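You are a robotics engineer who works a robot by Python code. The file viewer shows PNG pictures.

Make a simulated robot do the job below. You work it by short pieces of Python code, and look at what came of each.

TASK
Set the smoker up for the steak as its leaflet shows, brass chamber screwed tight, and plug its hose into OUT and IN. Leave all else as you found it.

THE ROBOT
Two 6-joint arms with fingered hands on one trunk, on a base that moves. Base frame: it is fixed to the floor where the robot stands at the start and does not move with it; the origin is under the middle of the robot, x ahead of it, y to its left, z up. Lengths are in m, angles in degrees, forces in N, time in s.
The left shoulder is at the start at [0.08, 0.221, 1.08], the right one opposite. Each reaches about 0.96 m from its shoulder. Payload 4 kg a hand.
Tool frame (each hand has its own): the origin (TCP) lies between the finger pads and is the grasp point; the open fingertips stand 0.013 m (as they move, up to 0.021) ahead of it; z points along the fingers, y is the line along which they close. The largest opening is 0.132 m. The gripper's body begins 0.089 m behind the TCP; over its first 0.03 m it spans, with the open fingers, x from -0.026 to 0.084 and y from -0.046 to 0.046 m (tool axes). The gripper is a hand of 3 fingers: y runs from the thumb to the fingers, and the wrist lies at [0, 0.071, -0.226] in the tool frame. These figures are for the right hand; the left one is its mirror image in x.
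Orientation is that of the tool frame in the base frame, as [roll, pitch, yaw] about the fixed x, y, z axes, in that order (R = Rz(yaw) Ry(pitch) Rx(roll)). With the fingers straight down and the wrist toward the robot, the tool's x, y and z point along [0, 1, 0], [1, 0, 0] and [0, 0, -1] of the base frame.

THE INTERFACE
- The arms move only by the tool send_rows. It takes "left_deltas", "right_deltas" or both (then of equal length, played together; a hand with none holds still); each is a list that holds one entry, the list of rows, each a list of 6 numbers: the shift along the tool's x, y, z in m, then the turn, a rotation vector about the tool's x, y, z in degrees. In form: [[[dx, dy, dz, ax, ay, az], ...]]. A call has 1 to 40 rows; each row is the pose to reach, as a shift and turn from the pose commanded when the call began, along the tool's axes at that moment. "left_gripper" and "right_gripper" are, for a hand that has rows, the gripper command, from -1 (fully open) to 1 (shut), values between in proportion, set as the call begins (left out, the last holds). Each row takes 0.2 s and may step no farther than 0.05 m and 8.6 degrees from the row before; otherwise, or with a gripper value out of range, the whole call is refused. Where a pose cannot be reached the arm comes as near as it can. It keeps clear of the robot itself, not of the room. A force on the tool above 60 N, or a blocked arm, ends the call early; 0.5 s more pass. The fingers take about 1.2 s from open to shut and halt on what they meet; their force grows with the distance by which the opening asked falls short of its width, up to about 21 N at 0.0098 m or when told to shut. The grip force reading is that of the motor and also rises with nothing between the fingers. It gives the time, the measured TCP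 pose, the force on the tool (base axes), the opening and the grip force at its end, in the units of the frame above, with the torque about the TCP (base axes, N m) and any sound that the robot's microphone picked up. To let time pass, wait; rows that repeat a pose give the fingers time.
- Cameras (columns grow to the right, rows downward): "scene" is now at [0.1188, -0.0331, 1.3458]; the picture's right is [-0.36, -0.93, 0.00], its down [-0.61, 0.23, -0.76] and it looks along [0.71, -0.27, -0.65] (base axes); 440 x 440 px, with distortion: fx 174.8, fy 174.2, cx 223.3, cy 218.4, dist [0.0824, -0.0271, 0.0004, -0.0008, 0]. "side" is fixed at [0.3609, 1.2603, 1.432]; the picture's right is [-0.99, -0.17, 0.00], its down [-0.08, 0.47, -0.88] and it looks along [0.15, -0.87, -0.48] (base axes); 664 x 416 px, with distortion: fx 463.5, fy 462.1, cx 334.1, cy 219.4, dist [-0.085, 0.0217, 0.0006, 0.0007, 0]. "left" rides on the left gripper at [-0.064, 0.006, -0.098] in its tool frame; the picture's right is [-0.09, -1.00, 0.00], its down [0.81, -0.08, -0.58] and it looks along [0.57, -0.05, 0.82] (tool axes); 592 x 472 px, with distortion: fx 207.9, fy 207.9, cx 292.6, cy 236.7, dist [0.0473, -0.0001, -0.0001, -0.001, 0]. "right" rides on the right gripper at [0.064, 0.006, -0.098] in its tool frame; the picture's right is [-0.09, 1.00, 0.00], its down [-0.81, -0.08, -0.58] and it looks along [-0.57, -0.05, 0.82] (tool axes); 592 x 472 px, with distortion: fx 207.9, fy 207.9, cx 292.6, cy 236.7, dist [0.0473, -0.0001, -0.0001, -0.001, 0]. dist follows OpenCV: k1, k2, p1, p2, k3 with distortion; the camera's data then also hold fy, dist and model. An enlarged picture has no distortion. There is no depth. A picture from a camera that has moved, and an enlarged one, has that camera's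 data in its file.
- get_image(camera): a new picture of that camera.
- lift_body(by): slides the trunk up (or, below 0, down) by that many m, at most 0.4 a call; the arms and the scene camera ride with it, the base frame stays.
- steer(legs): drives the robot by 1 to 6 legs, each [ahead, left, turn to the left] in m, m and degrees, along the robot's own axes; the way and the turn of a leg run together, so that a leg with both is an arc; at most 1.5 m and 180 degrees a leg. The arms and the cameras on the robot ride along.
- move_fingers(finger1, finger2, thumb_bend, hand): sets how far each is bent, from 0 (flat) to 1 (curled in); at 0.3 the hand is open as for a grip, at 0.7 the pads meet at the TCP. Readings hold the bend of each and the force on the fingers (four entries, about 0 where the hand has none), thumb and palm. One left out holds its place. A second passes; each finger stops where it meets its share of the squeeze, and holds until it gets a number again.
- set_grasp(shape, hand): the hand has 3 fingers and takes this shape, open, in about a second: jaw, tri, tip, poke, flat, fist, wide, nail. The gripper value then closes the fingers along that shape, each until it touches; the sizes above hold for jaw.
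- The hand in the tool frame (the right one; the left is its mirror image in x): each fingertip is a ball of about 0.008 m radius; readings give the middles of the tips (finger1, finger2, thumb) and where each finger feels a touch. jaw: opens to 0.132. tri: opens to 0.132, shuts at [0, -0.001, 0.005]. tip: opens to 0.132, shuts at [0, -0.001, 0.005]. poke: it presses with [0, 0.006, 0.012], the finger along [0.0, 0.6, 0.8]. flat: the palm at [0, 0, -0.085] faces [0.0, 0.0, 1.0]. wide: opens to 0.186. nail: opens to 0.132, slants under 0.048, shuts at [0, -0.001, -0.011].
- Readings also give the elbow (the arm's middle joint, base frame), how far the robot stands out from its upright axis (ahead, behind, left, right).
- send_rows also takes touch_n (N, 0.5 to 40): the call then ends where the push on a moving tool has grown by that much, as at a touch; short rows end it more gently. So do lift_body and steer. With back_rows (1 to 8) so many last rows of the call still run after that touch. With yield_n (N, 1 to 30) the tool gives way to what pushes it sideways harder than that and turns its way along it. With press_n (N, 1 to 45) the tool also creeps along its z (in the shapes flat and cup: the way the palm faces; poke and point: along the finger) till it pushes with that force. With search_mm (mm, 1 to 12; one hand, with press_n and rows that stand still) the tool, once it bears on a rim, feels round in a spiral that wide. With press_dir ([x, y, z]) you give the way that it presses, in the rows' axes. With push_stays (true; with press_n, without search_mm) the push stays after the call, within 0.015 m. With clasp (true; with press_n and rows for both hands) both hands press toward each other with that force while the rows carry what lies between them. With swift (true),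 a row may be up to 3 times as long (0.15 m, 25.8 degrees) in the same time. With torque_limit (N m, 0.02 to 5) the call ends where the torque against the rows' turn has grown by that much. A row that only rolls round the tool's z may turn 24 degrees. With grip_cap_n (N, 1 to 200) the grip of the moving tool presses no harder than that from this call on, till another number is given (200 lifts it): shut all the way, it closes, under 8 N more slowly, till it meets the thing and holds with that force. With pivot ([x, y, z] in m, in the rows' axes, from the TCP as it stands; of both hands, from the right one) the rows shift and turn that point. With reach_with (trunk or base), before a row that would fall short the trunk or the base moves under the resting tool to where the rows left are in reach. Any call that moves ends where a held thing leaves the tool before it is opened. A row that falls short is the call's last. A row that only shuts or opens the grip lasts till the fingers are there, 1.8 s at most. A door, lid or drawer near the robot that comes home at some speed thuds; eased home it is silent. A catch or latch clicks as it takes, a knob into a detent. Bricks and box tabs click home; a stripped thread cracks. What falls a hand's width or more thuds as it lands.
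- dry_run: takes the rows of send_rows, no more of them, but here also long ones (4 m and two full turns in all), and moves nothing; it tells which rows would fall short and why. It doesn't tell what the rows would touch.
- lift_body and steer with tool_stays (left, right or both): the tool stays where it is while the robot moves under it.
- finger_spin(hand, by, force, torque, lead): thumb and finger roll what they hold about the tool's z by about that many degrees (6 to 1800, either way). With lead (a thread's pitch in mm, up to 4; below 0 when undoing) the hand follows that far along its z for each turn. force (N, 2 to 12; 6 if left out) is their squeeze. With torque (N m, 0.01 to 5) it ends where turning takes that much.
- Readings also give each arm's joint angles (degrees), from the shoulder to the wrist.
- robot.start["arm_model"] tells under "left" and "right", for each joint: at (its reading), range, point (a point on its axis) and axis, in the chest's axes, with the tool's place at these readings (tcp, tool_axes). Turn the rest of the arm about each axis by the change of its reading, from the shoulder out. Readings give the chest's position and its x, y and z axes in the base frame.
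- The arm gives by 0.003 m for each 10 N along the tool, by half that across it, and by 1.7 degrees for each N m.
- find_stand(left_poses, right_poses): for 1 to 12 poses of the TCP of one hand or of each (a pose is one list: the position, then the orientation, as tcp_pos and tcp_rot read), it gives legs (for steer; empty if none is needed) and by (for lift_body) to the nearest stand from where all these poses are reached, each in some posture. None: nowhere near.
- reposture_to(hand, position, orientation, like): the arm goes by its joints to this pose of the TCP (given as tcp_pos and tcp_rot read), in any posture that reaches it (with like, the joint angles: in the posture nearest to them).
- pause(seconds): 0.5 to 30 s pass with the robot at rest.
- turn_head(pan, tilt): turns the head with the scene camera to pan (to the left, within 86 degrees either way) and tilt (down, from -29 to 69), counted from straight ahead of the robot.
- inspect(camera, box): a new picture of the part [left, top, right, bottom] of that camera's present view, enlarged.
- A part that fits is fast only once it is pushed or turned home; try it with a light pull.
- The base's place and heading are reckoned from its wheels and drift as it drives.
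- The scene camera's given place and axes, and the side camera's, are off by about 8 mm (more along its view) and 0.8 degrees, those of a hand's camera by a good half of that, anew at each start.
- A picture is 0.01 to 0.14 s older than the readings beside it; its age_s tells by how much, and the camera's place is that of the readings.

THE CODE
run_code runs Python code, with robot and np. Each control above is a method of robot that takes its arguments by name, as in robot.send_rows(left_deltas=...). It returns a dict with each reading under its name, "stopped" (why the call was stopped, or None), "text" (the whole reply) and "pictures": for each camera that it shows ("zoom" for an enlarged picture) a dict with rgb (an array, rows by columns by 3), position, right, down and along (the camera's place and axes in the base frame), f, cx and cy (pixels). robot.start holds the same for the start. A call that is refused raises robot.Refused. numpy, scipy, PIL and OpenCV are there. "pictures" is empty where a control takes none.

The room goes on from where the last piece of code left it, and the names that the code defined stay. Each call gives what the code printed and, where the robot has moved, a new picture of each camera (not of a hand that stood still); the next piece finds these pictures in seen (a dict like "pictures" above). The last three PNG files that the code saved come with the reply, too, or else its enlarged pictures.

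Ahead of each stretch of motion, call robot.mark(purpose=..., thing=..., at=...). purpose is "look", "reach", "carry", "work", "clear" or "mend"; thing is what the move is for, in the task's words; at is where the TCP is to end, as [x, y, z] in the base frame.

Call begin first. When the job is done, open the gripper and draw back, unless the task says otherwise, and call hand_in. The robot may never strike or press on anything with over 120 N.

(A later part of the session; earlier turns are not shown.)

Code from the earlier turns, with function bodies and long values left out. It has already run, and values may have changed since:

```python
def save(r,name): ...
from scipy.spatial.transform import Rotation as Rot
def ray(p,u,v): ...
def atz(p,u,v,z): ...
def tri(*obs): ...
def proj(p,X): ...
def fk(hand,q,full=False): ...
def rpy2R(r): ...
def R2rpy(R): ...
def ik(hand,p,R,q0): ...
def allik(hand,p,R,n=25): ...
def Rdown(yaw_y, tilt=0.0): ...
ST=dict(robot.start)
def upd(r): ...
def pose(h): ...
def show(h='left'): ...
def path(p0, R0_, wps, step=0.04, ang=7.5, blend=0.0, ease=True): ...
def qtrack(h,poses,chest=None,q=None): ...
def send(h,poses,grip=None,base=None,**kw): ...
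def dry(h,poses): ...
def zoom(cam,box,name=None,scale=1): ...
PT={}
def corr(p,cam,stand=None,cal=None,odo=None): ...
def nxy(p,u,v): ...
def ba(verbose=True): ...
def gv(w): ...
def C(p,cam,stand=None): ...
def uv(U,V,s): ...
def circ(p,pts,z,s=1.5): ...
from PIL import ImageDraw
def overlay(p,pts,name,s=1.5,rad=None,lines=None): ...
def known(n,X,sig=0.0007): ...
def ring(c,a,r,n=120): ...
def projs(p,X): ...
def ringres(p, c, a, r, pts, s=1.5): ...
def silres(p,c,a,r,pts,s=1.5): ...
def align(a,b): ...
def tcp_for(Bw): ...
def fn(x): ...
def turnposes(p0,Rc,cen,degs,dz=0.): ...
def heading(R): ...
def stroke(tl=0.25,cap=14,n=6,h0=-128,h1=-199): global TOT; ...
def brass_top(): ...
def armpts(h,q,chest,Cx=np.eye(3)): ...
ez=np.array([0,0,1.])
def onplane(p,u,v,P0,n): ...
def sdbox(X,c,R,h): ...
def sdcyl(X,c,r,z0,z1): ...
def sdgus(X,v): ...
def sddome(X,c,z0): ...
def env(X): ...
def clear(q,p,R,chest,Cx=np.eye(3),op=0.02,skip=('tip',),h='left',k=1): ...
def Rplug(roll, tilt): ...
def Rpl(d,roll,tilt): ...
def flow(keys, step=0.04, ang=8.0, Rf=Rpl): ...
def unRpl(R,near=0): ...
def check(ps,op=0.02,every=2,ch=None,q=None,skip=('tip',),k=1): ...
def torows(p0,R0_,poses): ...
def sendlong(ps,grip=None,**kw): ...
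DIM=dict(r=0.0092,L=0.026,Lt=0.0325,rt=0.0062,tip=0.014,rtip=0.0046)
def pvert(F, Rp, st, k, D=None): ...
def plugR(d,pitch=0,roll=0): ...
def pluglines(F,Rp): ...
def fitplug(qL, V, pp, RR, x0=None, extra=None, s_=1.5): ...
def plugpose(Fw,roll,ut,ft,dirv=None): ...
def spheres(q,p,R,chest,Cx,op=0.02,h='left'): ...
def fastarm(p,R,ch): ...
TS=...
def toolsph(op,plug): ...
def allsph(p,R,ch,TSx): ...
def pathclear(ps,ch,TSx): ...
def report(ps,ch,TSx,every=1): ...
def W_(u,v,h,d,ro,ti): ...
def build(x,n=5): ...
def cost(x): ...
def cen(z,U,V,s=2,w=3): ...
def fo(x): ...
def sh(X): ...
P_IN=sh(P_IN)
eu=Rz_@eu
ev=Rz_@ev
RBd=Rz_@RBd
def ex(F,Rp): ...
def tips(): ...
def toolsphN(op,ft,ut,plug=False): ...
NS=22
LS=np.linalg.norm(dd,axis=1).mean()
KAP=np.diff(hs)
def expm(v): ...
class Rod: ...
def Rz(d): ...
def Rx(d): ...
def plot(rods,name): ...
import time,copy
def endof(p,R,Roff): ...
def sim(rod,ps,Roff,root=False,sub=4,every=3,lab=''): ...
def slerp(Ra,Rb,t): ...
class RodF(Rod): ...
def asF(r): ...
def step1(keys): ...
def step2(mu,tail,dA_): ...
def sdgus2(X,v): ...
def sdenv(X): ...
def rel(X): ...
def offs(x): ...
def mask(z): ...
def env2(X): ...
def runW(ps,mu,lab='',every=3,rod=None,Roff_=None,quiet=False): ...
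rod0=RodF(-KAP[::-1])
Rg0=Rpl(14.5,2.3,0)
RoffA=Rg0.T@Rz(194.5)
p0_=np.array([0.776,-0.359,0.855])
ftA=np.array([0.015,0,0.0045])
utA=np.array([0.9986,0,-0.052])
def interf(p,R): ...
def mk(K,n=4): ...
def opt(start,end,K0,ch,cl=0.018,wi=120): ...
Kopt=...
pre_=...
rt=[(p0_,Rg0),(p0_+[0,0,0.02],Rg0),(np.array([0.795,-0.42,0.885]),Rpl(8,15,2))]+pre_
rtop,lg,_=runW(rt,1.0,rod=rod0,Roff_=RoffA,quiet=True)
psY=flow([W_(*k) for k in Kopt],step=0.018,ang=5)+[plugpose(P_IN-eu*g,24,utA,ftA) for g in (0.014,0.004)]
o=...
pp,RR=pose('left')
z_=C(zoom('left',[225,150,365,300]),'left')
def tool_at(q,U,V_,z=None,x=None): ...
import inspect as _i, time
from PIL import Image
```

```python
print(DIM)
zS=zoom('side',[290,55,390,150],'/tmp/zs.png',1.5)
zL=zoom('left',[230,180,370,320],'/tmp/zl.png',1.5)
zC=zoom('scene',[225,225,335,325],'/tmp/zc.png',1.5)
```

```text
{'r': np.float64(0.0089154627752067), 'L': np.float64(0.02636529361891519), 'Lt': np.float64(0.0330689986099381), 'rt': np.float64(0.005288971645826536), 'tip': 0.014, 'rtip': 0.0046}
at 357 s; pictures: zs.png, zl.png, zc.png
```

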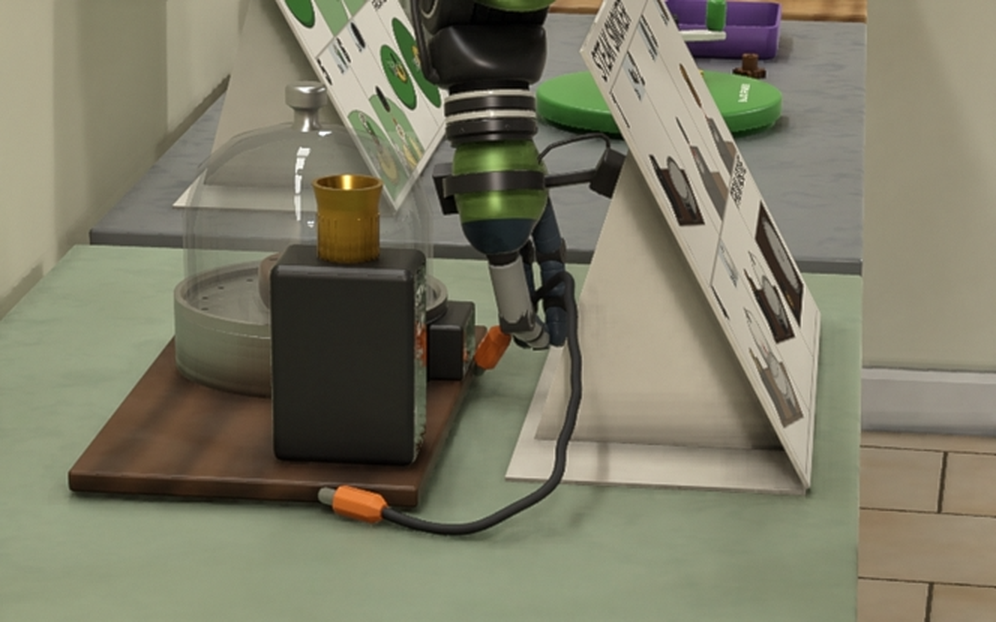

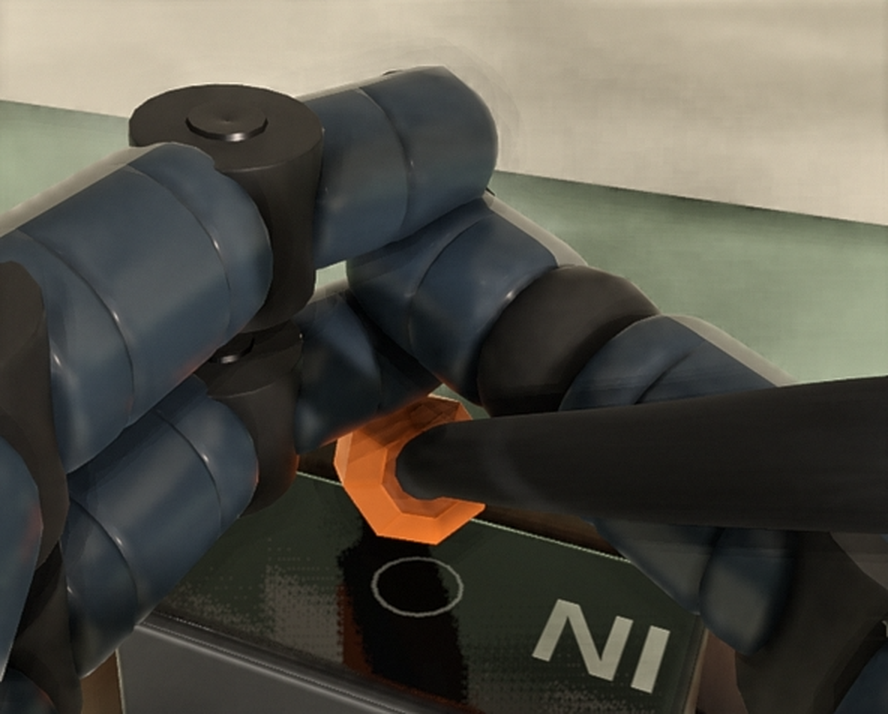

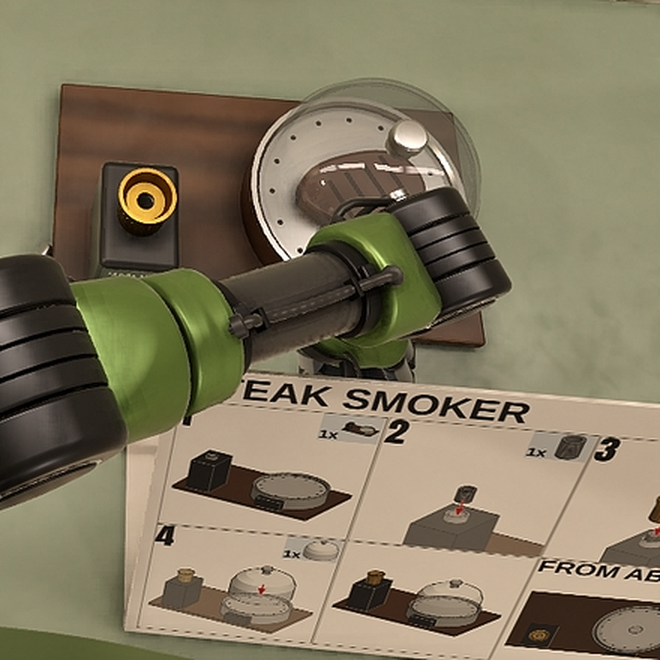

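```python
for n in ['K4','K5','K6','K7','K8','KA','KB']:
    print(n,np.round(np.array(globals()[n],float),3).tolist())
print(RoffA.round(2),ftA,utA,KAP,LS,NS)
tips()
```

```text
K4 [[0.644, -0.467, 1.019, 4.0, 38.0, 5.0], [0.654, -0.552, 1.037, -1.0, 41.0, 7.0], [0.669, -0.639, 1.022, -6.0, 38.0, 13.0], [0.655, -0.677, 0.962, -5.0, 31.0, 22.0], [0.616, -0.703, 0.918, -2.0, 27.0, 27.0], [0.628, -0.726, 0.891, 1.0, 25.0, 14.0]]
K5 [[0.678, -0.359, 0.971, 18.615, 22.886, 12.716], [0.715, -0.335, 0.94, 12.0, 20.0, 12.0], [0.748, -0.312, 0.905, 12.0, 14.0, 15.0], [0.768, -0.3, 0.878, 14.0, 9.0, 17.0]]
K6 [[0.768, -0.301, 0.878, 13.88, 8.804, 17.006], [0.715, -0.335, 0.925, 9.0, 22.0, 8.0], [0.662, -0.42, 0.962, 4.0, 37.0, 1.0], [0.653, -0.513, 0.948, 2.384, 42.0, 0.0]]
K7 [[0.636, -0.537, 0.924, 2.299, 45.1, -0.283], [0.628, -0.48, 0.938, 2.0, 43.0, 0.0], [0.632, -0.36, 0.947, -3.0, 38.0, 0.0], [0.645, -0.23, 0.92, -12.0, 28.0, 0.0], [0.655, -0.125, 0.864, -20.0, 18.0, 0.0]]
K8 [[0.655, -0.123, 0.876, -19.9, 14.0, 0.0], [0.662, -0.14, 0.905, -15.0, 11.0, 0.0], [0.72, -0.26, 0.92, 2.0, 7.0, 0.0], [0.77, -0.348, 0.905, 14.0, 4.0, 0.0]]
KA [[0.81, -0.462, 0.876, 1.052, 22.261, 3.566], [0.79, -0.425, 0.905, 2.0, 24.0, 3.0], [0.735, -0.4, 0.96, 2.0, 30.0, 3.0], [0.675, -0.42, 1.0, 2.0, 36.0, 4.0], [0.645, -0.477, 1.022, 2.0, 39.0, 5.0], [0.654, -0.552, 1.037, -1.0, 41.0, 7.0], [0.667, -0.626, 1.027, -5.0, 39.0, 12.0]]
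KB [[0.667, -0.626, 1.027, -5.0, 39.0, 12.0], [0.666, -0.659, 0.997, -6.0, 35.0, 17.0], [0.655, -0.677, 0.962, -5.0, 31.0, 22.0], [0.62, -0.706, 0.918, -3.0, 27.0, 25.0], [0.628, -0.727, 0.893, -2.0, 25.0, 14.0], [0.637, -0.737, 0.885, -2.0, 24.0, 9.0]]
[[-1.    0.   -0.  ]
 [ 0.    1.    0.04]
 [ 0.    0.04 -1.  ]] [0.015  0.     0.0045] [ 0.9986  0.     -0.052 ] [ 0.02392067  0.09813277  0.20184759  0.38338345 -0.0918959   0.50821311  0.39037803 -0.04802005 -0.02031818  0.06564922  0.04154644  0.10591169  0.04552842 -0.04138238  0.07018558  0.10996779
  0.04882191  0.3366457   0.47590878  0.21816711  0.07417744  0.06495655  0.10866753] 0.020034504166027263 22
[0.7, 11.3, 0.0, 0.0, 10.7, 0.0]
[-0.0123, 0.004, 0.0022] [ 0.0075  0.0024 -0.0038]
[0.0116, 0.0151, 0.0066] [-0.0014 -0.0052 -0.0024]
[-0.0001, -0.0102, 0.0013] [ 0.0024  0.005  -0.0002]
at 357 s; pictures: none, as the robot has not moved
```

```python
CH=np.array(ST['chest position']); TSx=toolsph(0.017,True)
def best_at(u,v,h,d,ch=CH,rolls=np.arange(10,50,3),tilts=np.arange(-15,31,3),TS_=None):
    G=[(ro,ti) for ro in rolls for ti in tilts]; ps=[(np.array(W_(u,v,h,0,0,0)[:3]),Rpl(d,ro,ti)) for ro,ti in G]
    Dm,j6,D,en,sn=pathclear(ps,ch,TS_ or TSx); m=Dm.min(2).min(0); sc_=np.where((j6<112)&(D<0.715),m,-1); k=sc_.argmax()
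    mm=Dm[:,k,:].min(1); o=np.argsort(mm)[:2]
    return G[k],round(float(sc_[k]),3),round(j6[k]),[(en[e],sn[Dm[e,k].argmin()]) for e in o]
for d in (-20,-35,-50,-65):
    for (u,v,h) in ((-0.04,0.0,0.01),(-0.04,0.03,0.01),(-0.03,0.02,0.06),(-0.02,0.04,0.11)):
        print(d,(u,v,h),best_at(u,v,h,d))
```

```text
-20 (-0.04, 0.0, 0.01) ((np.int64(25), np.int64(3)), 0.008, 83, [('dome', 'clamp'), ('leaf', 'wrist')])
-20 (-0.04, 0.03, 0.01) ((np.int64(46), np.int64(9)), 0.015, 75, [('block', 'plug'), ('dome', 'clamp')])
-20 (-0.03, 0.02, 0.06) ((np.int64(31), np.int64(6)), 0.028, 93, [('block', 'finger'), ('plate', 'plug')])
-20 (-0.02, 0.04, 0.11) ((np.int64(49), np.int64(27)), 0.03, 97, [('dome', 'finger'), ('brass', 'palm')])
-35 (-0.04, 0.0, 0.01) ((np.int64(49), np.int64(-9)), 0.003, 63, [('block', 'finger'), ('leaf', 'fore')])
-35 (-0.04, 0.03, 0.01) ((np.int64(46), np.int64(-3)), 0.016, 70, [('block', 'plug'), ('dome', 'clamp')])
-35 (-0.03, 0.02, 0.06) ((np.int64(19), np.int64(0)), 0.027, 94, [('leaf', 'cam'), ('block', 'finger')])
-35 (-0.02, 0.04, 0.11) ((np.int64(46), np.int64(6)), 0.03, 93, [('dome', 'plug'), ('brass', 'palm')])
-50 (-0.04, 0.0, 0.01) ((np.int64(40), np.int64(-15)), -0.007, 63, [('block', 'finger'), ('leaf', 'fore')])
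-50 (-0.04, 0.03, 0.01) ((np.int64(46), np.int64(-15)), 0.014, 63, [('block', 'finger'), ('leaf', 'fore')])
-50 (-0.03, 0.02, 0.06) ((np.int64(34), np.int64(-15)), 0.022, 76, [('dome', 'finger'), ('block', 'finger')])
-50 (-0.02, 0.04, 0.11) ((np.int64(31), np.int64(-15)), 0.031, 86, [('dome', 'plug'), ('leaf', 'cam')])
-65 (-0.04, 0.0, 0.01) ((np.int64(22), np.int64(-6)), -0.007, 69, [('block', 'finger'), ('dome', 'palm')])
-65 (-0.04, 0.03, 0.01) ((np.int64(31), np.int64(-12)), 0.006, 67, [('leaf', 'fore'), ('block', 'finger')])
-65 (-0.03, 0.02, 0.06) ((np.int64(19), np.int64(-15)), 0.011, 76, [('dome', 'finger'), ('leaf', 'wrist')])
-65 (-0.02, 0.04, 0.11) ((np.int64(10), np.int64(-6)), 0.026, 91, [('dome', 'finger'), ('leaf', 'palm')])
at 357 s; pictures: none, as the robot has not moved
```

```python
t0=time.time()
print(type(rtop),type(rod0))
routes={
'old':[(-0.012,0.11,0.15,-5,39,12),(-0.014,0.078,0.12,-6,35,17),(-0.026,0.06,0.085,-5,31,22),(-0.062,0.033,0.041,-3,27,25),(-0.055,0.011,0.016,-2,25,14),(-0.046,0.001,0.008,-2,24,9),(-0.034,0,0.004,-3,23,4)],
'yaw35':[(-0.012,0.11,0.15,-5,39,12),(-0.018,0.05,0.12,-22,34,8),(-0.03,0.025,0.065,-35,28,2),(-0.04,0.03,0.012,-35,34,-2),(-0.044,0.012,0.006,-18,27,3),(-0.042,0.001,0.005,-4,23,5),(-0.034,0,0.004,-3,23,4)],
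'yaw50':[(-0.012,0.11,0.15,-5,39,12),(-0.018,0.05,0.12,-30,32,0),(-0.03,0.025,0.065,-50,32,-13),(-0.04,0.03,0.012,-48,42,-13),(-0.044,0.014,0.006,-24,30,0),(-0.042,0.001,0.005,-4,23,5),(-0.034,0,0.004,-3,23,4)],
'right':[(-0.012,0.11,0.15,-5,39,12),(-0.025,0.04,0.13,-15,32,10),(-0.045,-0.01,0.08,-22,24,12),(-0.05,-0.015,0.03,-22,24,8),(-0.048,-0.005,0.008,-12,24,6),(-0.042,0.001,0.005,-4,23,5),(-0.034,0,0.004,-3,23,4)],
}
OUTS={}
for nm,Kx in routes.items():
    ps=flow([W_(*k) for k in Kx],step=0.03,ang=7)
    Dm,j6,D,en,sn=pathclear(ps,CH,TSx)
    print(nm,len(ps),'clear',Dm.min(2).min(0).round(3),'j6',j6.max().round())
    rw,lg,outs=runW(ps,0.7,nm,every=2,rod=rtop,Roff_=RoffA); OUTS[nm]=(rw,lg,outs)
    print(time.time()-t0)
```

```text
<class 'RodF'> <class 'RodF'>
old 10 clear [0.022 0.025 0.023 0.029 0.026 0.024 0.021 0.022 0.013 0.005] j6 110.0
old 0 [-0.013  0.099  0.142] [-6. 38. 13.] M [ 2. 10. 28.] at rib [ 0.633 -0.629  1.018  0.04 ]
old 2 [-0.019  0.067  0.1  ] [-6. 33. 20.] M [-1. 13. 14.] at rib [ 0.582 -0.632  0.976  0.001]
old 4 [-0.049  0.046  0.06 ] [-4. 29. 24.] M [  5. -43.  23.] at rib [ 0.577 -0.632  0.969 -0.   ]
old 6 [-0.059  0.02   0.026] [-2. 26. 20.] M [ 14. -54.  14.] at rib [ 0.584 -0.632  0.951 -0.   ]
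old 8 [-0.042  0.001  0.006] [-2. 24.  7.] M [ 16. -40.  17.] at rib [ 0.595 -0.63   0.926 -0.   ]
old 9 [-0.034  0.     0.004] [-3. 23.  4.] M [ 16. -36.  14.] at rib [ 0.596 -0.633  0.922 -0.   ]
2.586977481842041
yaw35 13 clear [0.023 0.023 0.023 0.026 0.027 0.022 0.014 0.007 0.005 0.005 0.004 0.005 0.005] j6 110.0
yaw35 0 [-0.013  0.097  0.147] [-8. 38. 12.] M [-2. -3. 16.] at rib [ 0.629 -0.628  1.022  0.04 ]
yaw35 2 [-0.018  0.05   0.121] [-22.  34.   8.] M [-1. 13. 12.] at rib [ 0.585 -0.631  0.979  0.009]
yaw35 4 [-0.027  0.026  0.077] [-34.  28.   3.] M [ 1. -9.  3.] at rib [ 0.585 -0.63   0.949 -0.   ]
yaw35 6 [-0.038  0.029  0.023] [-35.  32.  -1.] M [  4. -65. -11.] at rib [ 0.593 -0.632  0.928 -0.001]
yaw35 8 [-0.043  0.019  0.007] [-25.  30.   1.] M [ 10. -59.  14.] at rib [ 0.598 -0.628  0.917 -0.001]
yaw35 10 [-0.044  0.007  0.006] [-12.  25.   4.] M [ 12. -44.  25.] at rib [ 0.602 -0.632  0.908 -0.001]
yaw35 12 [-0.034 -0.     0.004] [-3. 23.  4.] M [ 13. -34.  28.] at rib [ 0.604 -0.632  0.902 -0.   ]
6.0360636711120605
yaw50 16 clear [ 0.022  0.019  0.016  0.019  0.028  0.024  0.024  0.009  0.006 -0.001 -0.001  0.     0.002  0.003  0.005  0.005] j6 110.0
yaw50 0 [-0.013  0.099  0.148] [-9. 37. 11.] M [-2. -7. 13.] at rib [ 0.638 -0.63   1.023  0.042]
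yaw50 2 [-0.016  0.062  0.131] [-23.  33.   4.] M [-2. 13. 11.] at rib [ 0.595 -0.631  0.99   0.017]
yaw50 4 [-0.021  0.038  0.105] [-39.  32.  -6.] M [-0. 11.  1.] at rib [ 0.587 -0.629  0.947  0.   ]
yaw50 6 [-0.031  0.025  0.059] [-50.  32. -13.] M [  4. -30.  -5.] at rib [ 0.593 -0.63   0.929 -0.   ]
yaw50 8 [-0.041  0.029  0.01 ] [-46.  41. -12.] M [ 10. -73. -19.] at rib [ 0.598 -0.63   0.916 -0.   ]
yaw50 10 [-0.043  0.02   0.007] [-32.  34.  -4.] M [ 10. -63.  14.] at rib [ 0.601 -0.632  0.909 -0.001]
yaw50 12 [-0.044  0.011  0.006] [-19.  28.   2.] M [ 10. -49.  29.] at rib [ 0.604 -0.63   0.903 -0.001]
yaw50 14 [-0.043  0.002  0.005] [-5. 23.  5.] M [ 11. -35.  37.] at rib [ 0.607 -0.63   0.897 -0.   ]
yaw50 15 [-0.034  0.     0.004] [-3. 23.  4.] M [ 12. -32.  36.] at rib [ 0.608 -0.629  0.895 -0.   ]
10.322594404220581
right 11 clear [0.021 0.016 0.01  0.005 0.007 0.015 0.019 0.01  0.007 0.005 0.005] j6 110.0
right 0 [-0.014  0.095  0.148] [-7. 38. 11.] M [ 1.  5. 24.] at rib [ 0.628 -0.63   1.023  0.038]
right 2 [-0.025  0.041  0.13 ] [-15.  32.  10.] M [-2. 10. 16.] at rib [ 0.573 -0.632  0.984 -0.   ]
right 4 [-0.041 -0.003  0.095] [-21.  25.  12.] M [ 1. -5. 19.] at rib [ 0.581 -0.629  0.959 -0.   ]
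right 6 [-0.05  -0.015  0.039] [-22.  24.   9.] M [  9. -29.   9.] at rib [ 0.589 -0.631  0.94  -0.   ]
right 8 [-0.048 -0.005  0.008] [-12.  24.   6.] M [ 15. -39.   9.] at rib [ 0.594 -0.631  0.929 -0.   ]
right 10 [-0.034  0.     0.004] [-3. 23.  4.] M [ 17. -38.  13.] at rib [ 0.595 -0.629  0.926 -0.   ]
13.337360858917236
at 357 s; pictures: none, as the robot has not moved
```

```python
pp,RR=pose('left')
tailA=np.array([0.658,-0.730,0.890]); faceA=np.array([0.675,-0.743,0.863]); aA=(faceA-tailA)/np.linalg.norm(faceA-tailA)
print('axis in tool',(RR.T@aA).round(2),'tail in tool',(RR.T@(tailA-pp)).round(4),'face',(RR.T@(faceA-pp)).round(4))
def runE(ends,rod,mu=0.7,sub=4,it=8):
    rw=copy.deepcopy(rod); rw.mu=mu; outs=[]; Ms=[]; prev=None
    for p,R in ends:
        seq=[(p,R)] if prev is None else [(prev[0]+(p-prev[0])*t,slerp(prev[1],R,t)) for t in np.arange(1,sub+1)/sub]
        for p_,R_ in seq: rw.solve(p_,R_,it=it)
        prev=(p,R); outs.append(rw.P.copy()); Ms.append(rw.M0.copy())
    return rw,outs,np.array(Ms)
rw,lg,outs=OUTS['old']
e0=endof(np.array(W_(-0.034,0,0.004,0,0,0)[:3]),Rpl(-3,23,4),RoffA)
Rw=align(e0[1][:,0],-aA)@e0[1]
rodNow,o_,Ms=runE([e0]+[(e0[0]+(tailA-e0[0])*t,slerp(e0[1],Rw,t)) for t in (0.25,0.5,0.75,1,1,1)],rw)
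print(rodNow.P[::2].round(3),rodNow.P[-2:].round(3),Ms[-1])
qS_=C(zS,'side',0); im=Image.fromarray(np.asarray(zS['rgb']).astype('uint8')); im=im.resize((int(im.width*1.5),int(im.height*1.5)),Image.LANCZOS); Dd=ImageDraw.Draw(im)
U_=(projs(qS_,rodNow.P)+.5)*1.5-.5; Dd.line([tuple(x) for x in U_],fill='red',width=1)
for X_ in (tailA,faceA):
    u_=(projs(qS_,[X_])[0]+.5)*1.5-.5; Dd.ellipse([u_[0]-3,u_[1]-3,u_[0]+3,u_[1]+3],outline='cyan')
im.save('/tmp/o.png')
qL_=C(zL,'left'); im=Image.fromarray(np.asarray(zL['rgb']).astype('uint8')); im=im.resize((int(im.width*1.5),int(im.height*1.5)),Image.LANCZOS); Dd=ImageDraw.Draw(im)
for X_ in (tailA,faceA,P_IN):
    u_=(projs(qL_,[X_])[0]+.5)*1.5-.5; Dd.ellipse([u_[0]-5,u_[1]-5,u_[0]+5,u_[1]+5],outline='cyan'); print(u_)
im.save('/tmp/o2.png')
```

```text
axis in tool [0.64 0.01 0.77] tail in tool [ 0.0193 -0.0049 -0.0104] face [ 0.0414 -0.0046  0.016 ]
[[ 0.658 -0.73   0.89 ]
 [ 0.635 -0.708  0.914]
 [ 0.611 -0.68   0.928]
 [ 0.601 -0.642  0.919]
 [ 0.598 -0.606  0.903]
 [ 0.596 -0.569  0.888]
 [ 0.595 -0.531  0.874]
 [ 0.597 -0.493  0.861]
 [ 0.596 -0.454  0.852]
 [ 0.616 -0.421  0.846]
 [ 0.645 -0.395  0.844]
 [ 0.683 -0.381  0.847]] [[ 0.683 -0.381  0.847]
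 [ 0.727 -0.368  0.852]] [-0.01062059 -0.01275451  0.00305051]
[429.83269461 475.66497859]
[408.62753303 454.06768272]
[412.79888542 576.79135291]
at 357 s; pictures: o.png, o2.png
```

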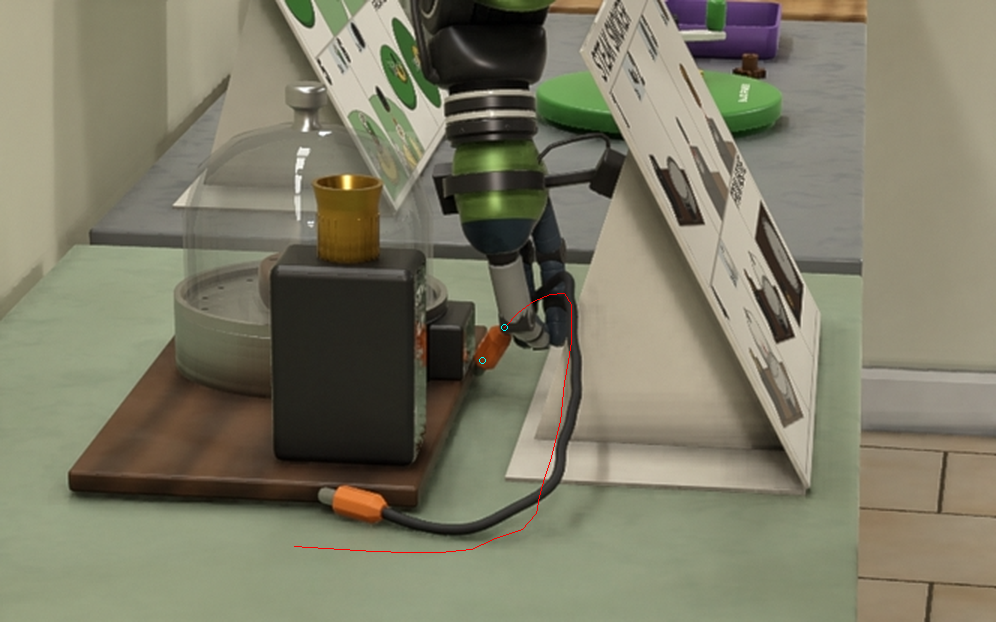

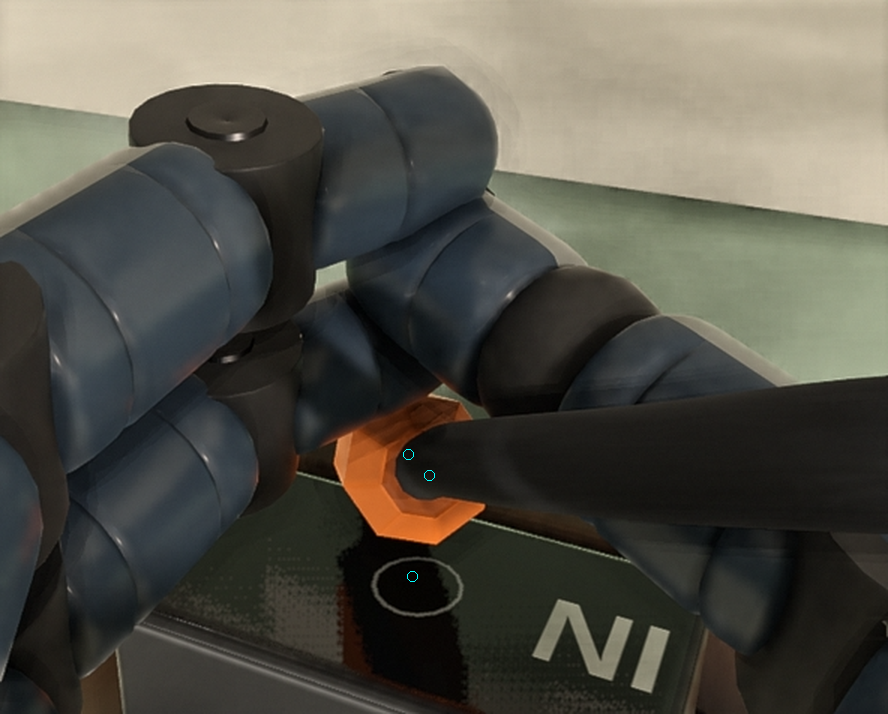

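```python
def plot2(rods,name,extra=None):
    im=Image.new('RGB',(1500,1100),'white'); D=ImageDraw.Draw(im)
    top=lambda p:(float((0.12-p[1])*900),float((1.03-p[0])*900)); sid=lambda p:(float(1000+(0.95-p[0])*900),float(640+(1.3-p[2])*900)); fr=lambda p:(float((0.12-p[1])*900),float(640+(1.3-p[2])*900))
    def ln_(Ps,c,w=1):
        for f in (top,sid,fr): D.line([f(p) for p in Ps],fill=c,width=w)
    ln_([PT['tableBL']-ev*1.0,PT['tableBL'],PT['tableFL'],PT['tableFL']-ev*1.0],'green')
    ln_([PT[k] for k in ('boardFL','boardBL','boardBR','boardFR','boardFL')],'brown'); ln_([PT[k] for k in ('standBL','leafBL','leafBR','standBR','standBL')],'gray'); ln_([PT['leafBL'],PT['leafTL'],PT['leafTL']-ev*0.42],'gray')
    ln_([PT['wedgeBL']-eu*0.18,PT['wedgeBL'],PT['wedgeBL']-eu*0.075+ez*0.19],'gray',2); n_=np.r_[PT['neck'][:2],0.982]
    ln_([n_+eu*a+ev*b-ez*c for a,b,c in ((-.045,-.032,.126),(-.045,-.032,0),(.045,-.032,0),(.045,.032,0),(-.045,.032,0),(-.045,-.032,0),(-.045,.032,0),(-.045,.032,.126))],'black'); ln_([P_IN+ev*.035,P_IN-ev*.035],'black',3)
    cols=['red','orange','green','blue','purple','black','cyan','magenta']
    for i,P in enumerate(rods):
        ln_(P[:-1],cols[i%8],2); ln_(P[-2:],cols[i%8],6); d=P[0]-P[1]; ln_([P[0],P[0]+d/np.linalg.norm(d)*0.047],cols[i%8],9)
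    im.save(name)
# pull model's B to the seen place
rodN2=copy.deepcopy(rodNow); RBs=Rot.from_euler('z',-25,degrees=True).as_matrix()
Rl=rodN2.R[-1].copy(); Pl=rodN2.P[-2].copy(); Rtg=align(Rl[:,0],RBs[:,0])@Rl
for t in np.linspace(0.1,1,10): rodN2.solve(tailA,Rw,end=(Pl+(np.array([0.69,-0.442,0.8485])-Pl)*t,slerp(Rl,Rtg,t)),it=8)
for _ in range(4): rodN2.solve(tailA,Rw,it=8)
print(rodN2.P[-2:].round(3))
pG=pp+RR@np.array([0.025,-0.0047,-0.003]); RG=Rpl(-4,24,6); print(pG,((pG-P_IN)@RBd).round(4))
def crude(pitch):
    R0_=RG.T@Rw; a_=RG.T@aA; an=np.array([np.cos(np.radians(pitch)),0,np.sin(np.radians(pitch))])
    return np.array([0.002,0,0.005])-an*0.016, align(a_,an)@R0_
def simout(keys,pitch=65,rod=rodN2,name='/tmp/p.png',every=4):
    ps=flow(keys); t_,R_=crude(pitch); Dm,j6,D,en,sn=pathclear(ps,CH,toolsph(0.012,False)+[('plugtip',np.array([0.002,0,0.005])+0.027*np.array([np.cos(np.radians(pitch)),0,np.sin(np.radians(pitch))]),0.005)])
    rw,outs,Ms=runE([(tailA,Rw)]+[(p+R@t_,R@R_) for p,R in ps],rod)
    for i in list(range(0,len(ps),2))+[len(ps)-1]: print(i,ps[i][0].round(3),unRpl(ps[i][1],0).round(0),'j6',round(j6[i]),'cl',Dm[:,i,:].min().round(3),'M',(ps[i][1].T@Ms[i+1]*1000).round(0),'B',outs[i+1][-2].round(3))
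    plot2(outs[1::every]+[outs[-1]],name); return rw,ps
kout=[[*pG,-4,24,6],W_(-0.038,0.012,0.04,-4,27,12),W_(-0.028,0.045,0.10,-6,33,16),W_(-0.014,0.10,0.165,-6,39,10),[0.655,-0.52,1.08,-10,38,2],[0.67,-0.38,1.13,-20,30,-10],[0.69,-0.22,1.13,-25,20,-20],[0.70,-0.22,1.02,-25,12,-20],[0.72,-0.32,0.92,-20,8,-20],[0.73,-0.36,0.87,-20,5,-20]]
rwo,pso=simout(kout)
```

```text
[[ 0.702 -0.428  0.847]
 [ 0.748 -0.436  0.852]]
[ 0.66228057 -0.73370997  0.88256223] [-0.021   0.0031  0.0058]
0 [ 0.651 -0.731  0.899] [-4. 25.  9.] j6 89 cl 0.014 M [-8. 17. -3.] B [ 0.702 -0.427  0.847]
2 [ 0.652 -0.697  0.969] [-6. 32. 16.] j6 104 cl 0.017 M [-10.  16.  -3.] B [ 0.703 -0.427  0.847]
4 [ 0.664 -0.65   1.032] [-6. 39. 11.] j6 110 cl 0.022 M [-12.  14.  -2.] B [ 0.704 -0.425  0.848]
6 [ 0.66  -0.578  1.064] [-7. 39.  6.] j6 115 cl 0.038 M [-15.  10.  -0.] B [ 0.707 -0.422  0.848]
8 [ 0.655 -0.502  1.087] [-11.  38.   1.] j6 117 cl 0.049 M [-20.   8.   3.] B [ 0.711 -0.419  0.848]
10 [ 0.663 -0.43   1.12 ] [-17.  33.  -6.] j6 118 cl 0.098 M [-32.  10.   5.] B [ 0.714 -0.417  0.85 ]
12 [ 0.673 -0.352  1.13 ] [-21.  29. -12.] j6 111 cl 0.161 M [-34.  13.   2.] B [ 0.696 -0.352  0.852]
14 [ 0.681 -0.273  1.13 ] [-24.  25. -17.] j6 102 cl 0.232 M [-33.  16.  -2.] B [ 0.689 -0.276  0.852]
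16 [ 0.693 -0.22   1.108] [-25.  17. -20.] j6 88 cl 0.236 M [-29.  15.  -6.] B [ 0.692 -0.219  0.849]
18 [ 0.699 -0.22   1.028] [-25.  12. -20.] j6 71 cl 0.155 M [-12.   2.  -7.] B [ 0.694 -0.217  0.848]
20 [ 0.71  -0.262  0.966] [-22.  10. -20.] j6 68 cl 0.093 M [ 1. -5. -7.] B [ 0.686 -0.215  0.851]
22 [ 0.721 -0.323  0.916] [-20.   8. -20.] j6 73 cl 0.043 M [ 9. -4. -9.] B [ 0.694 -0.215  0.847]
24 [ 0.73 -0.36  0.87] [-20.   5. -20.] j6 74 cl -0.003 M [ 13.   3. -14.] B [ 0.7   -0.213  0.847]
24 [ 0.73 -0.36  0.87] [-20.   5. -20.] j6 74 cl -0.003 M [ 13.   3. -14.] B [ 0.7   -0.213  0.847]
at 357 s; pictures: p.png
```

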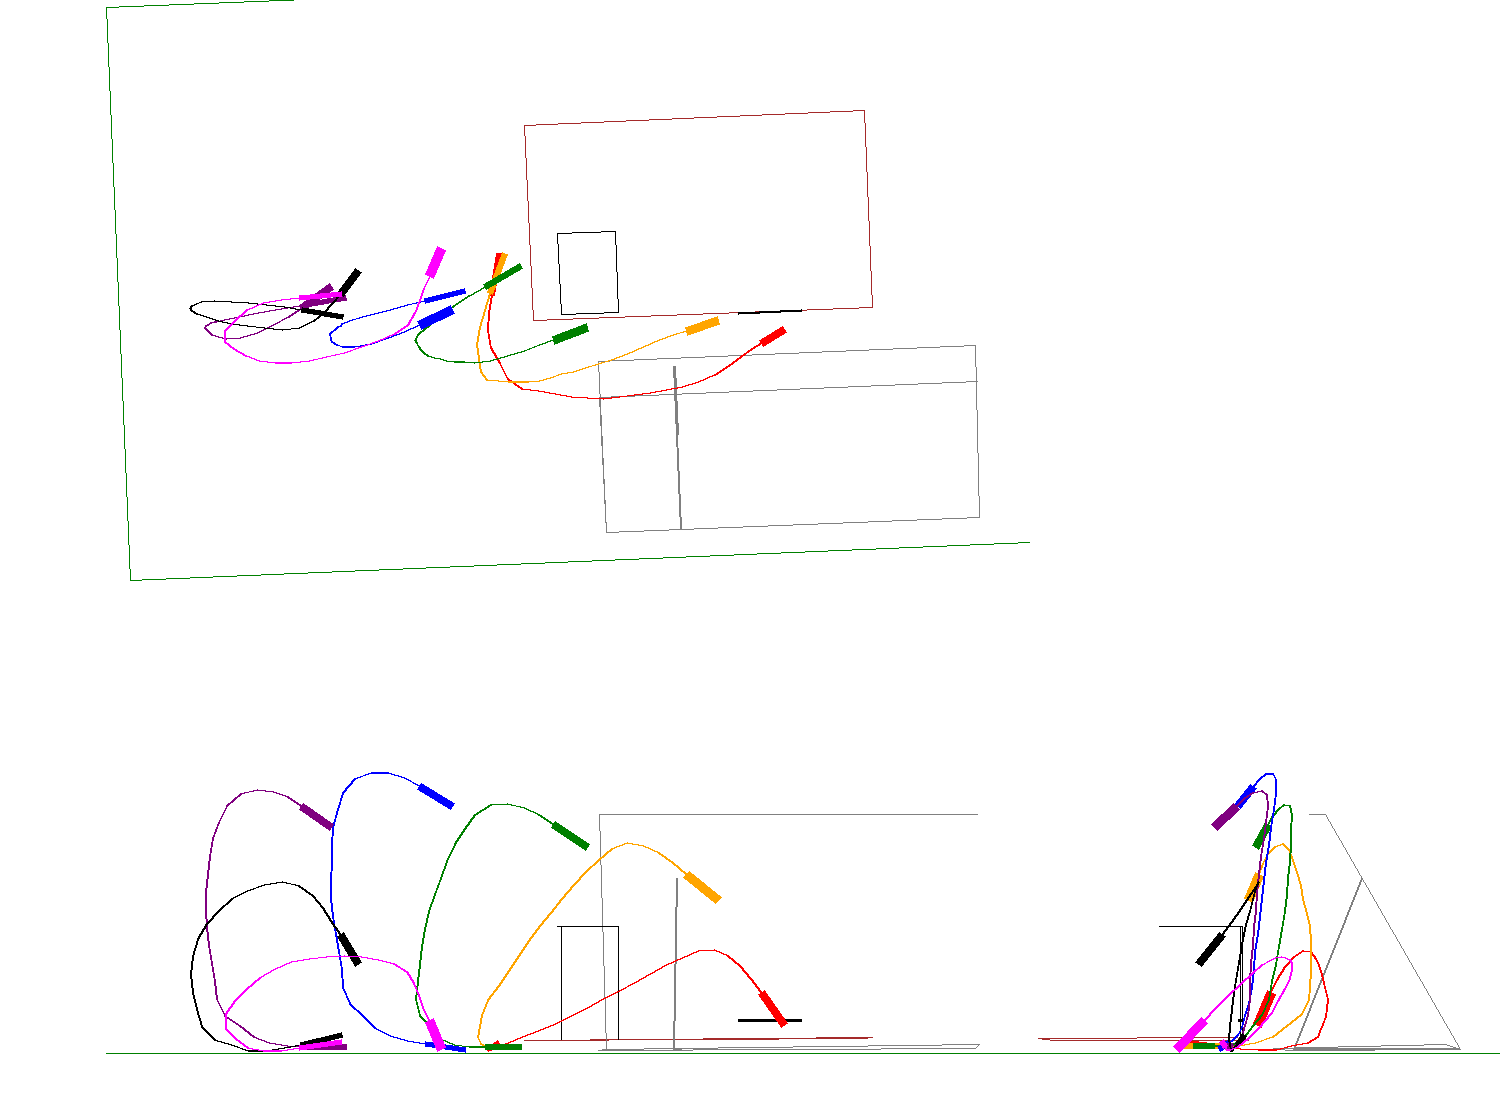

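```python
for d,ro,ti in ((-4,24,6),(-10,22,3),(-10,22,5),(-15,20,1),(-15,20,3),(-15,24,3),(-20,22,0),(-20,22,2),(-20,26,2)):
    R_=Rpl(d,ro,ti); X_=tailA+aA*0.017; p_=X_-R_@np.array([0.0025,0,0.005]); o=[]
    for op in (0.034,0.012):
        TS_=toolsph(op,False); Dm,j6,D,en,sn=pathclear([(p_,R_)],CH,TS_); m=Dm[:,0,:].min(1); k_=np.argsort(m)[:3]
        o.append([(en[k],sn[Dm[k,0].argmin()],round(float(m[k]),3)) for k in k_])
    print((d,ro,ti),((p_-P_IN)@RBd).round(4),'axis',(R_.T@aA).round(2),'j6',j6.round(),o)
print(TS)
```

```text
(-4, 24, 6) [-0.0187  0.0025  0.0047] axis [ 0.61 -0.01  0.8 ] j6 [83.] [[('dome', 'clamp', -0.0), ('block', 'finger', 0.001), ('table', 'finger', 0.013)], [('block', 'finger', -0.002), ('dome', 'clamp', -0.0), ('plate', 'finger', 0.014)]]
(-10, 22, 3) [-0.0188  0.0025  0.0046] axis [ 0.59 -0.03  0.8 ] j6 [83.] [[('dome', 'clamp', 0.0), ('block', 'finger', 0.001), ('table', 'finger', 0.013)], [('dome', 'clamp', 0.0), ('block', 'finger', 0.001), ('plate', 'finger', 0.017)]]
(-10, 22, 5) [-0.0186  0.0025  0.0047] axis [ 0.62 -0.03  0.78] j6 [82.] [[('dome', 'clamp', -0.004), ('block', 'finger', 0.001), ('table', 'finger', 0.014)], [('dome', 'clamp', -0.004), ('block', 'finger', 0.001), ('plate', 'finger', 0.017)]]
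(-15, 20, 1) [-0.0188  0.0026  0.0046] axis [ 0.59 -0.05  0.81] j6 [82.] [[('block', 'finger', -0.002), ('dome', 'clamp', 0.001), ('leaf', 'wrist', 0.013)], [('block', 'finger', 0.0), ('dome', 'clamp', 0.001), ('leaf', 'wrist', 0.013)]]
(-15, 20, 3) [-0.0186  0.0025  0.0047] axis [ 0.62 -0.05  0.79] j6 [81.] [[('dome', 'clamp', -0.003), ('block', 'finger', -0.002), ('table', 'finger', 0.014)], [('dome', 'clamp', -0.003), ('block', 'finger', -0.0), ('plate', 'finger', 0.014)]]
(-15, 24, 3) [-0.0185  0.0028  0.0046] axis [ 0.62 -0.1   0.78] j6 [81.] [[('dome', 'clamp', -0.004), ('block', 'finger', -0.002), ('table', 'finger', 0.013)], [('dome', 'clamp', -0.004), ('block', 'finger', -0.0), ('plate', 'finger', 0.014)]]
(-20, 22, 0) [-0.0186  0.0029  0.0045] axis [ 0.59 -0.12  0.8 ] j6 [81.] [[('block', 'finger', -0.005), ('dome', 'clamp', -0.001), ('plate', 'finger', 0.012)], [('block', 'finger', -0.002), ('dome', 'clamp', -0.001), ('plate', 'finger', 0.012)]]
(-20, 22, 2) [-0.0185  0.0028  0.0046] axis [ 0.62 -0.12  0.78] j6 [80.] [[('block', 'finger', -0.005), ('dome', 'clamp', -0.005), ('plate', 'finger', 0.011)], [('dome', 'clamp', -0.005), ('block', 'finger', -0.002), ('plate', 'finger', 0.011)]]
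(-20, 26, 2) [-0.0183  0.0031  0.0044] axis [ 0.62 -0.18  0.76] j6 [80.] [[('dome', 'clamp', -0.007), ('block', 'finger', -0.005), ('plate', 'finger', 0.011)], [('dome', 'clamp', -0.007), ('block', 'finger', -0.003), ('plate', 'finger', 0.011)]]
[('j7', array([ 0.      ,  0.042065, -0.19153 ]), 0.038), ('j7', array([ 0.      ,  0.016345, -0.16089 ]), 0.033), ('palm', array([ 0.   , -0.015, -0.125]), 0.036), ('palm', array([ 0.   ,  0.018, -0.115]), 0.034), ('cam', array([-0.072,  0.006, -0.108]), 0.018), ('cam', array([-0.05,  0.  , -0.13]), 0.014), ('cam', array([-0.062,  0.003, -0.138]), 0.008), ('clamp', array([ 0.036, -0.005, -0.128]), 0.013)]
at 357 s; pictures: none, as the robot has not moved
```

```python
RG=Rpl(-8,23,2.5); pG=tailA+aA*0.017-RG@np.array([0.004,0,0.005])
pp,RR=pose('left')
ps=[(pp+(pG-pp)*t,slerp(RR,RG,t)) for t in (0.05,0.3,0.55,0.8,1.0)]
report(ps,CH,toolsph(0.034,False)); dry('left',ps)
robot.mark(purpose='mend',thing='hose plug that slipped in front of IN',at=pG.round(4).tolist())
r=send('left',ps,grip=gv(0.034),touch_n=5); tips()
zL=zoom('left',[230,180,370,320],'/tmp/zl.png',1.5); zS=zoom('side',[290,55,390,150],'/tmp/zs.png',1.5)
```

```text
0 [-0.045  0.001  0.008] [-2. 24.  9.] j6 87 D 0.704 [('table', 'finger', 0.017), ('dome', 'clamp', 0.017), ('leaf', 'fore', 0.018)]
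1 [-0.039  0.002  0.007] [-4. 24.  7.] j6 86 D 0.705 [('dome', 'clamp', 0.013), ('table', 'finger', 0.016), ('leaf', 'wrist', 0.018)]
2 [-0.032  0.002  0.006] [-5. 23.  6.] j6 85 D 0.705 [('dome', 'clamp', 0.01), ('table', 'finger', 0.015), ('block', 'finger', 0.015)]
3 [-0.026  0.003  0.005] [-7. 23.  4.] j6 84 D 0.705 [('dome', 'clamp', 0.007), ('block', 'finger', 0.009), ('table', 'finger', 0.014)]
4 [-0.02   0.003  0.005] [-8. 23.  3.] j6 84 D 0.706 [('block', 'finger', 0.004), ('dome', 'clamp', 0.004), ('table', 'finger', 0.013)]
every row is in reach
left fingertips at the last pose, as now bent (base frame): [[0.651, -0.733, 0.879], [0.674, -0.738, 0.878], [0.663, -0.732, 0.88]]
t 360.5 stop None | left p [0.6628, -0.7333, 0.8829] r [157.3, 2.2, -8.7] F [-0.8, 0.2, 0.1] T [-0.04, 0.03, -0.01] open 0.033 grip 0.0 q [-62.3, 32.1, 0.0, 37.0, -8.5, -84.3, -34.4]
[0.0, 0.1, 0.1, 0.0, 0.0, 0.0]
[-0.0123, 0.0249, 0.0052] [ 0.0075 -0.0185 -0.0068]
[0.0119, 0.0258, 0.0043] [-0.0017 -0.0159 -0.0001]
[-0.0005, -0.0254, 0.005] [ 0.0028  0.0202 -0.0039]
at 361 s; pictures: scene, left, side, zl.png, zs.png
```

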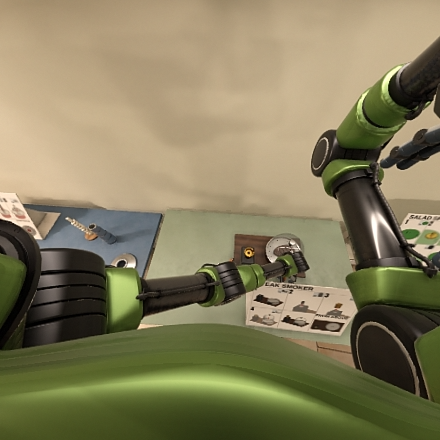

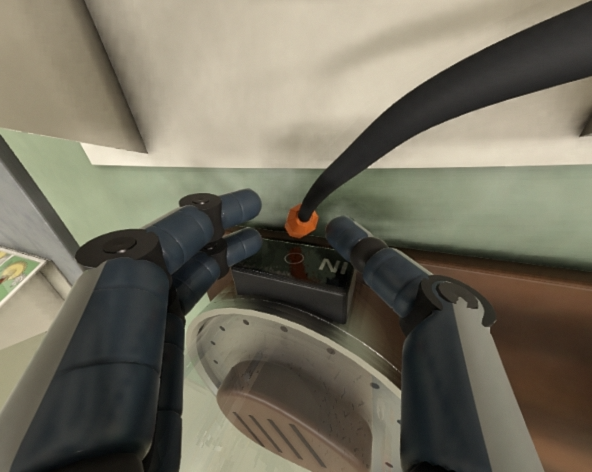

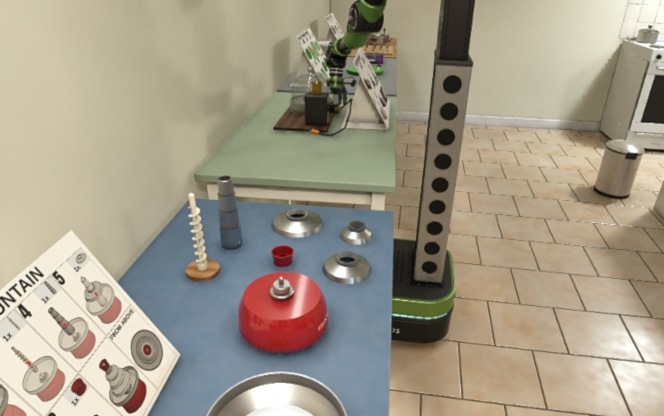

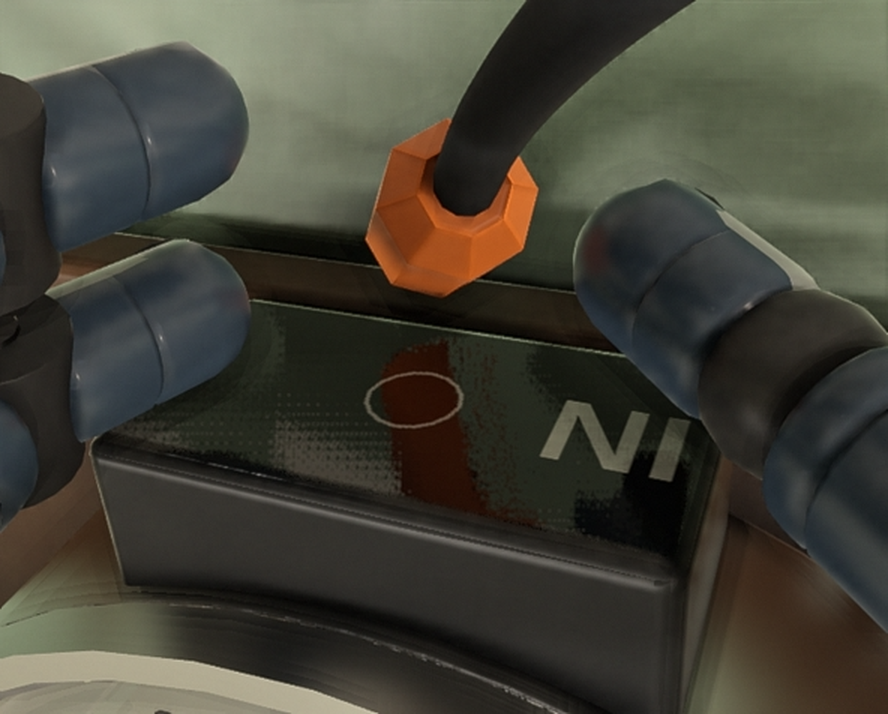

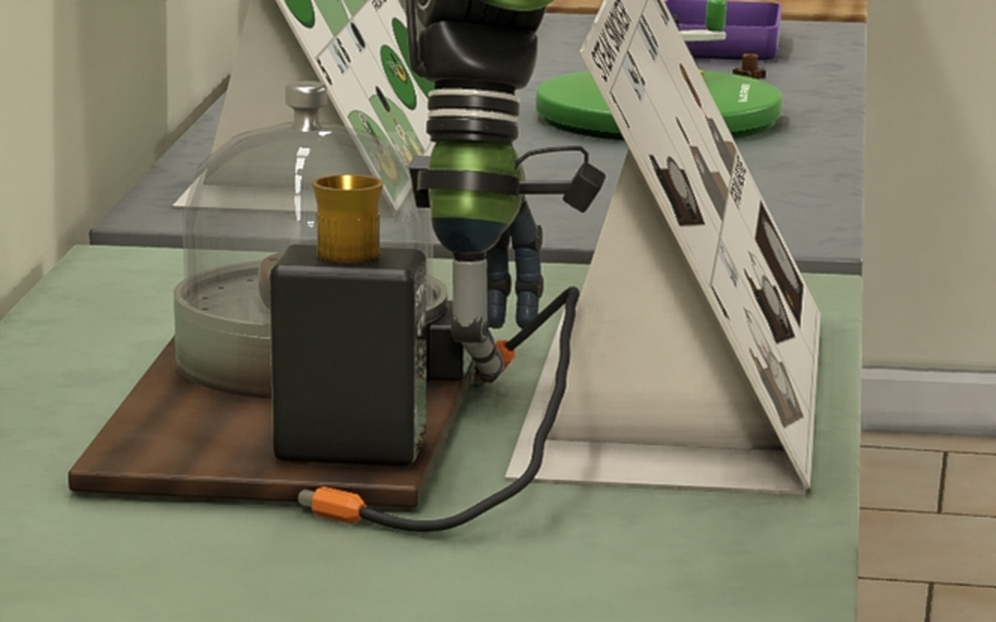

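```python
zL=zoom('left',[272,190,332,250],'/tmp/zl.png',1.5); zS=zoom('side',[322,80,362,120],'/tmp/zs.png',2); zC=zoom('scene',[265,255,315,305],'/tmp/zc.png',1.5)
print(zL['rgb'].shape,zS['rgb'].shape)
```

```text
(476, 592, 3) (415, 664, 3)
at 361 s; pictures: zl.png, zs.png, zc.png
```

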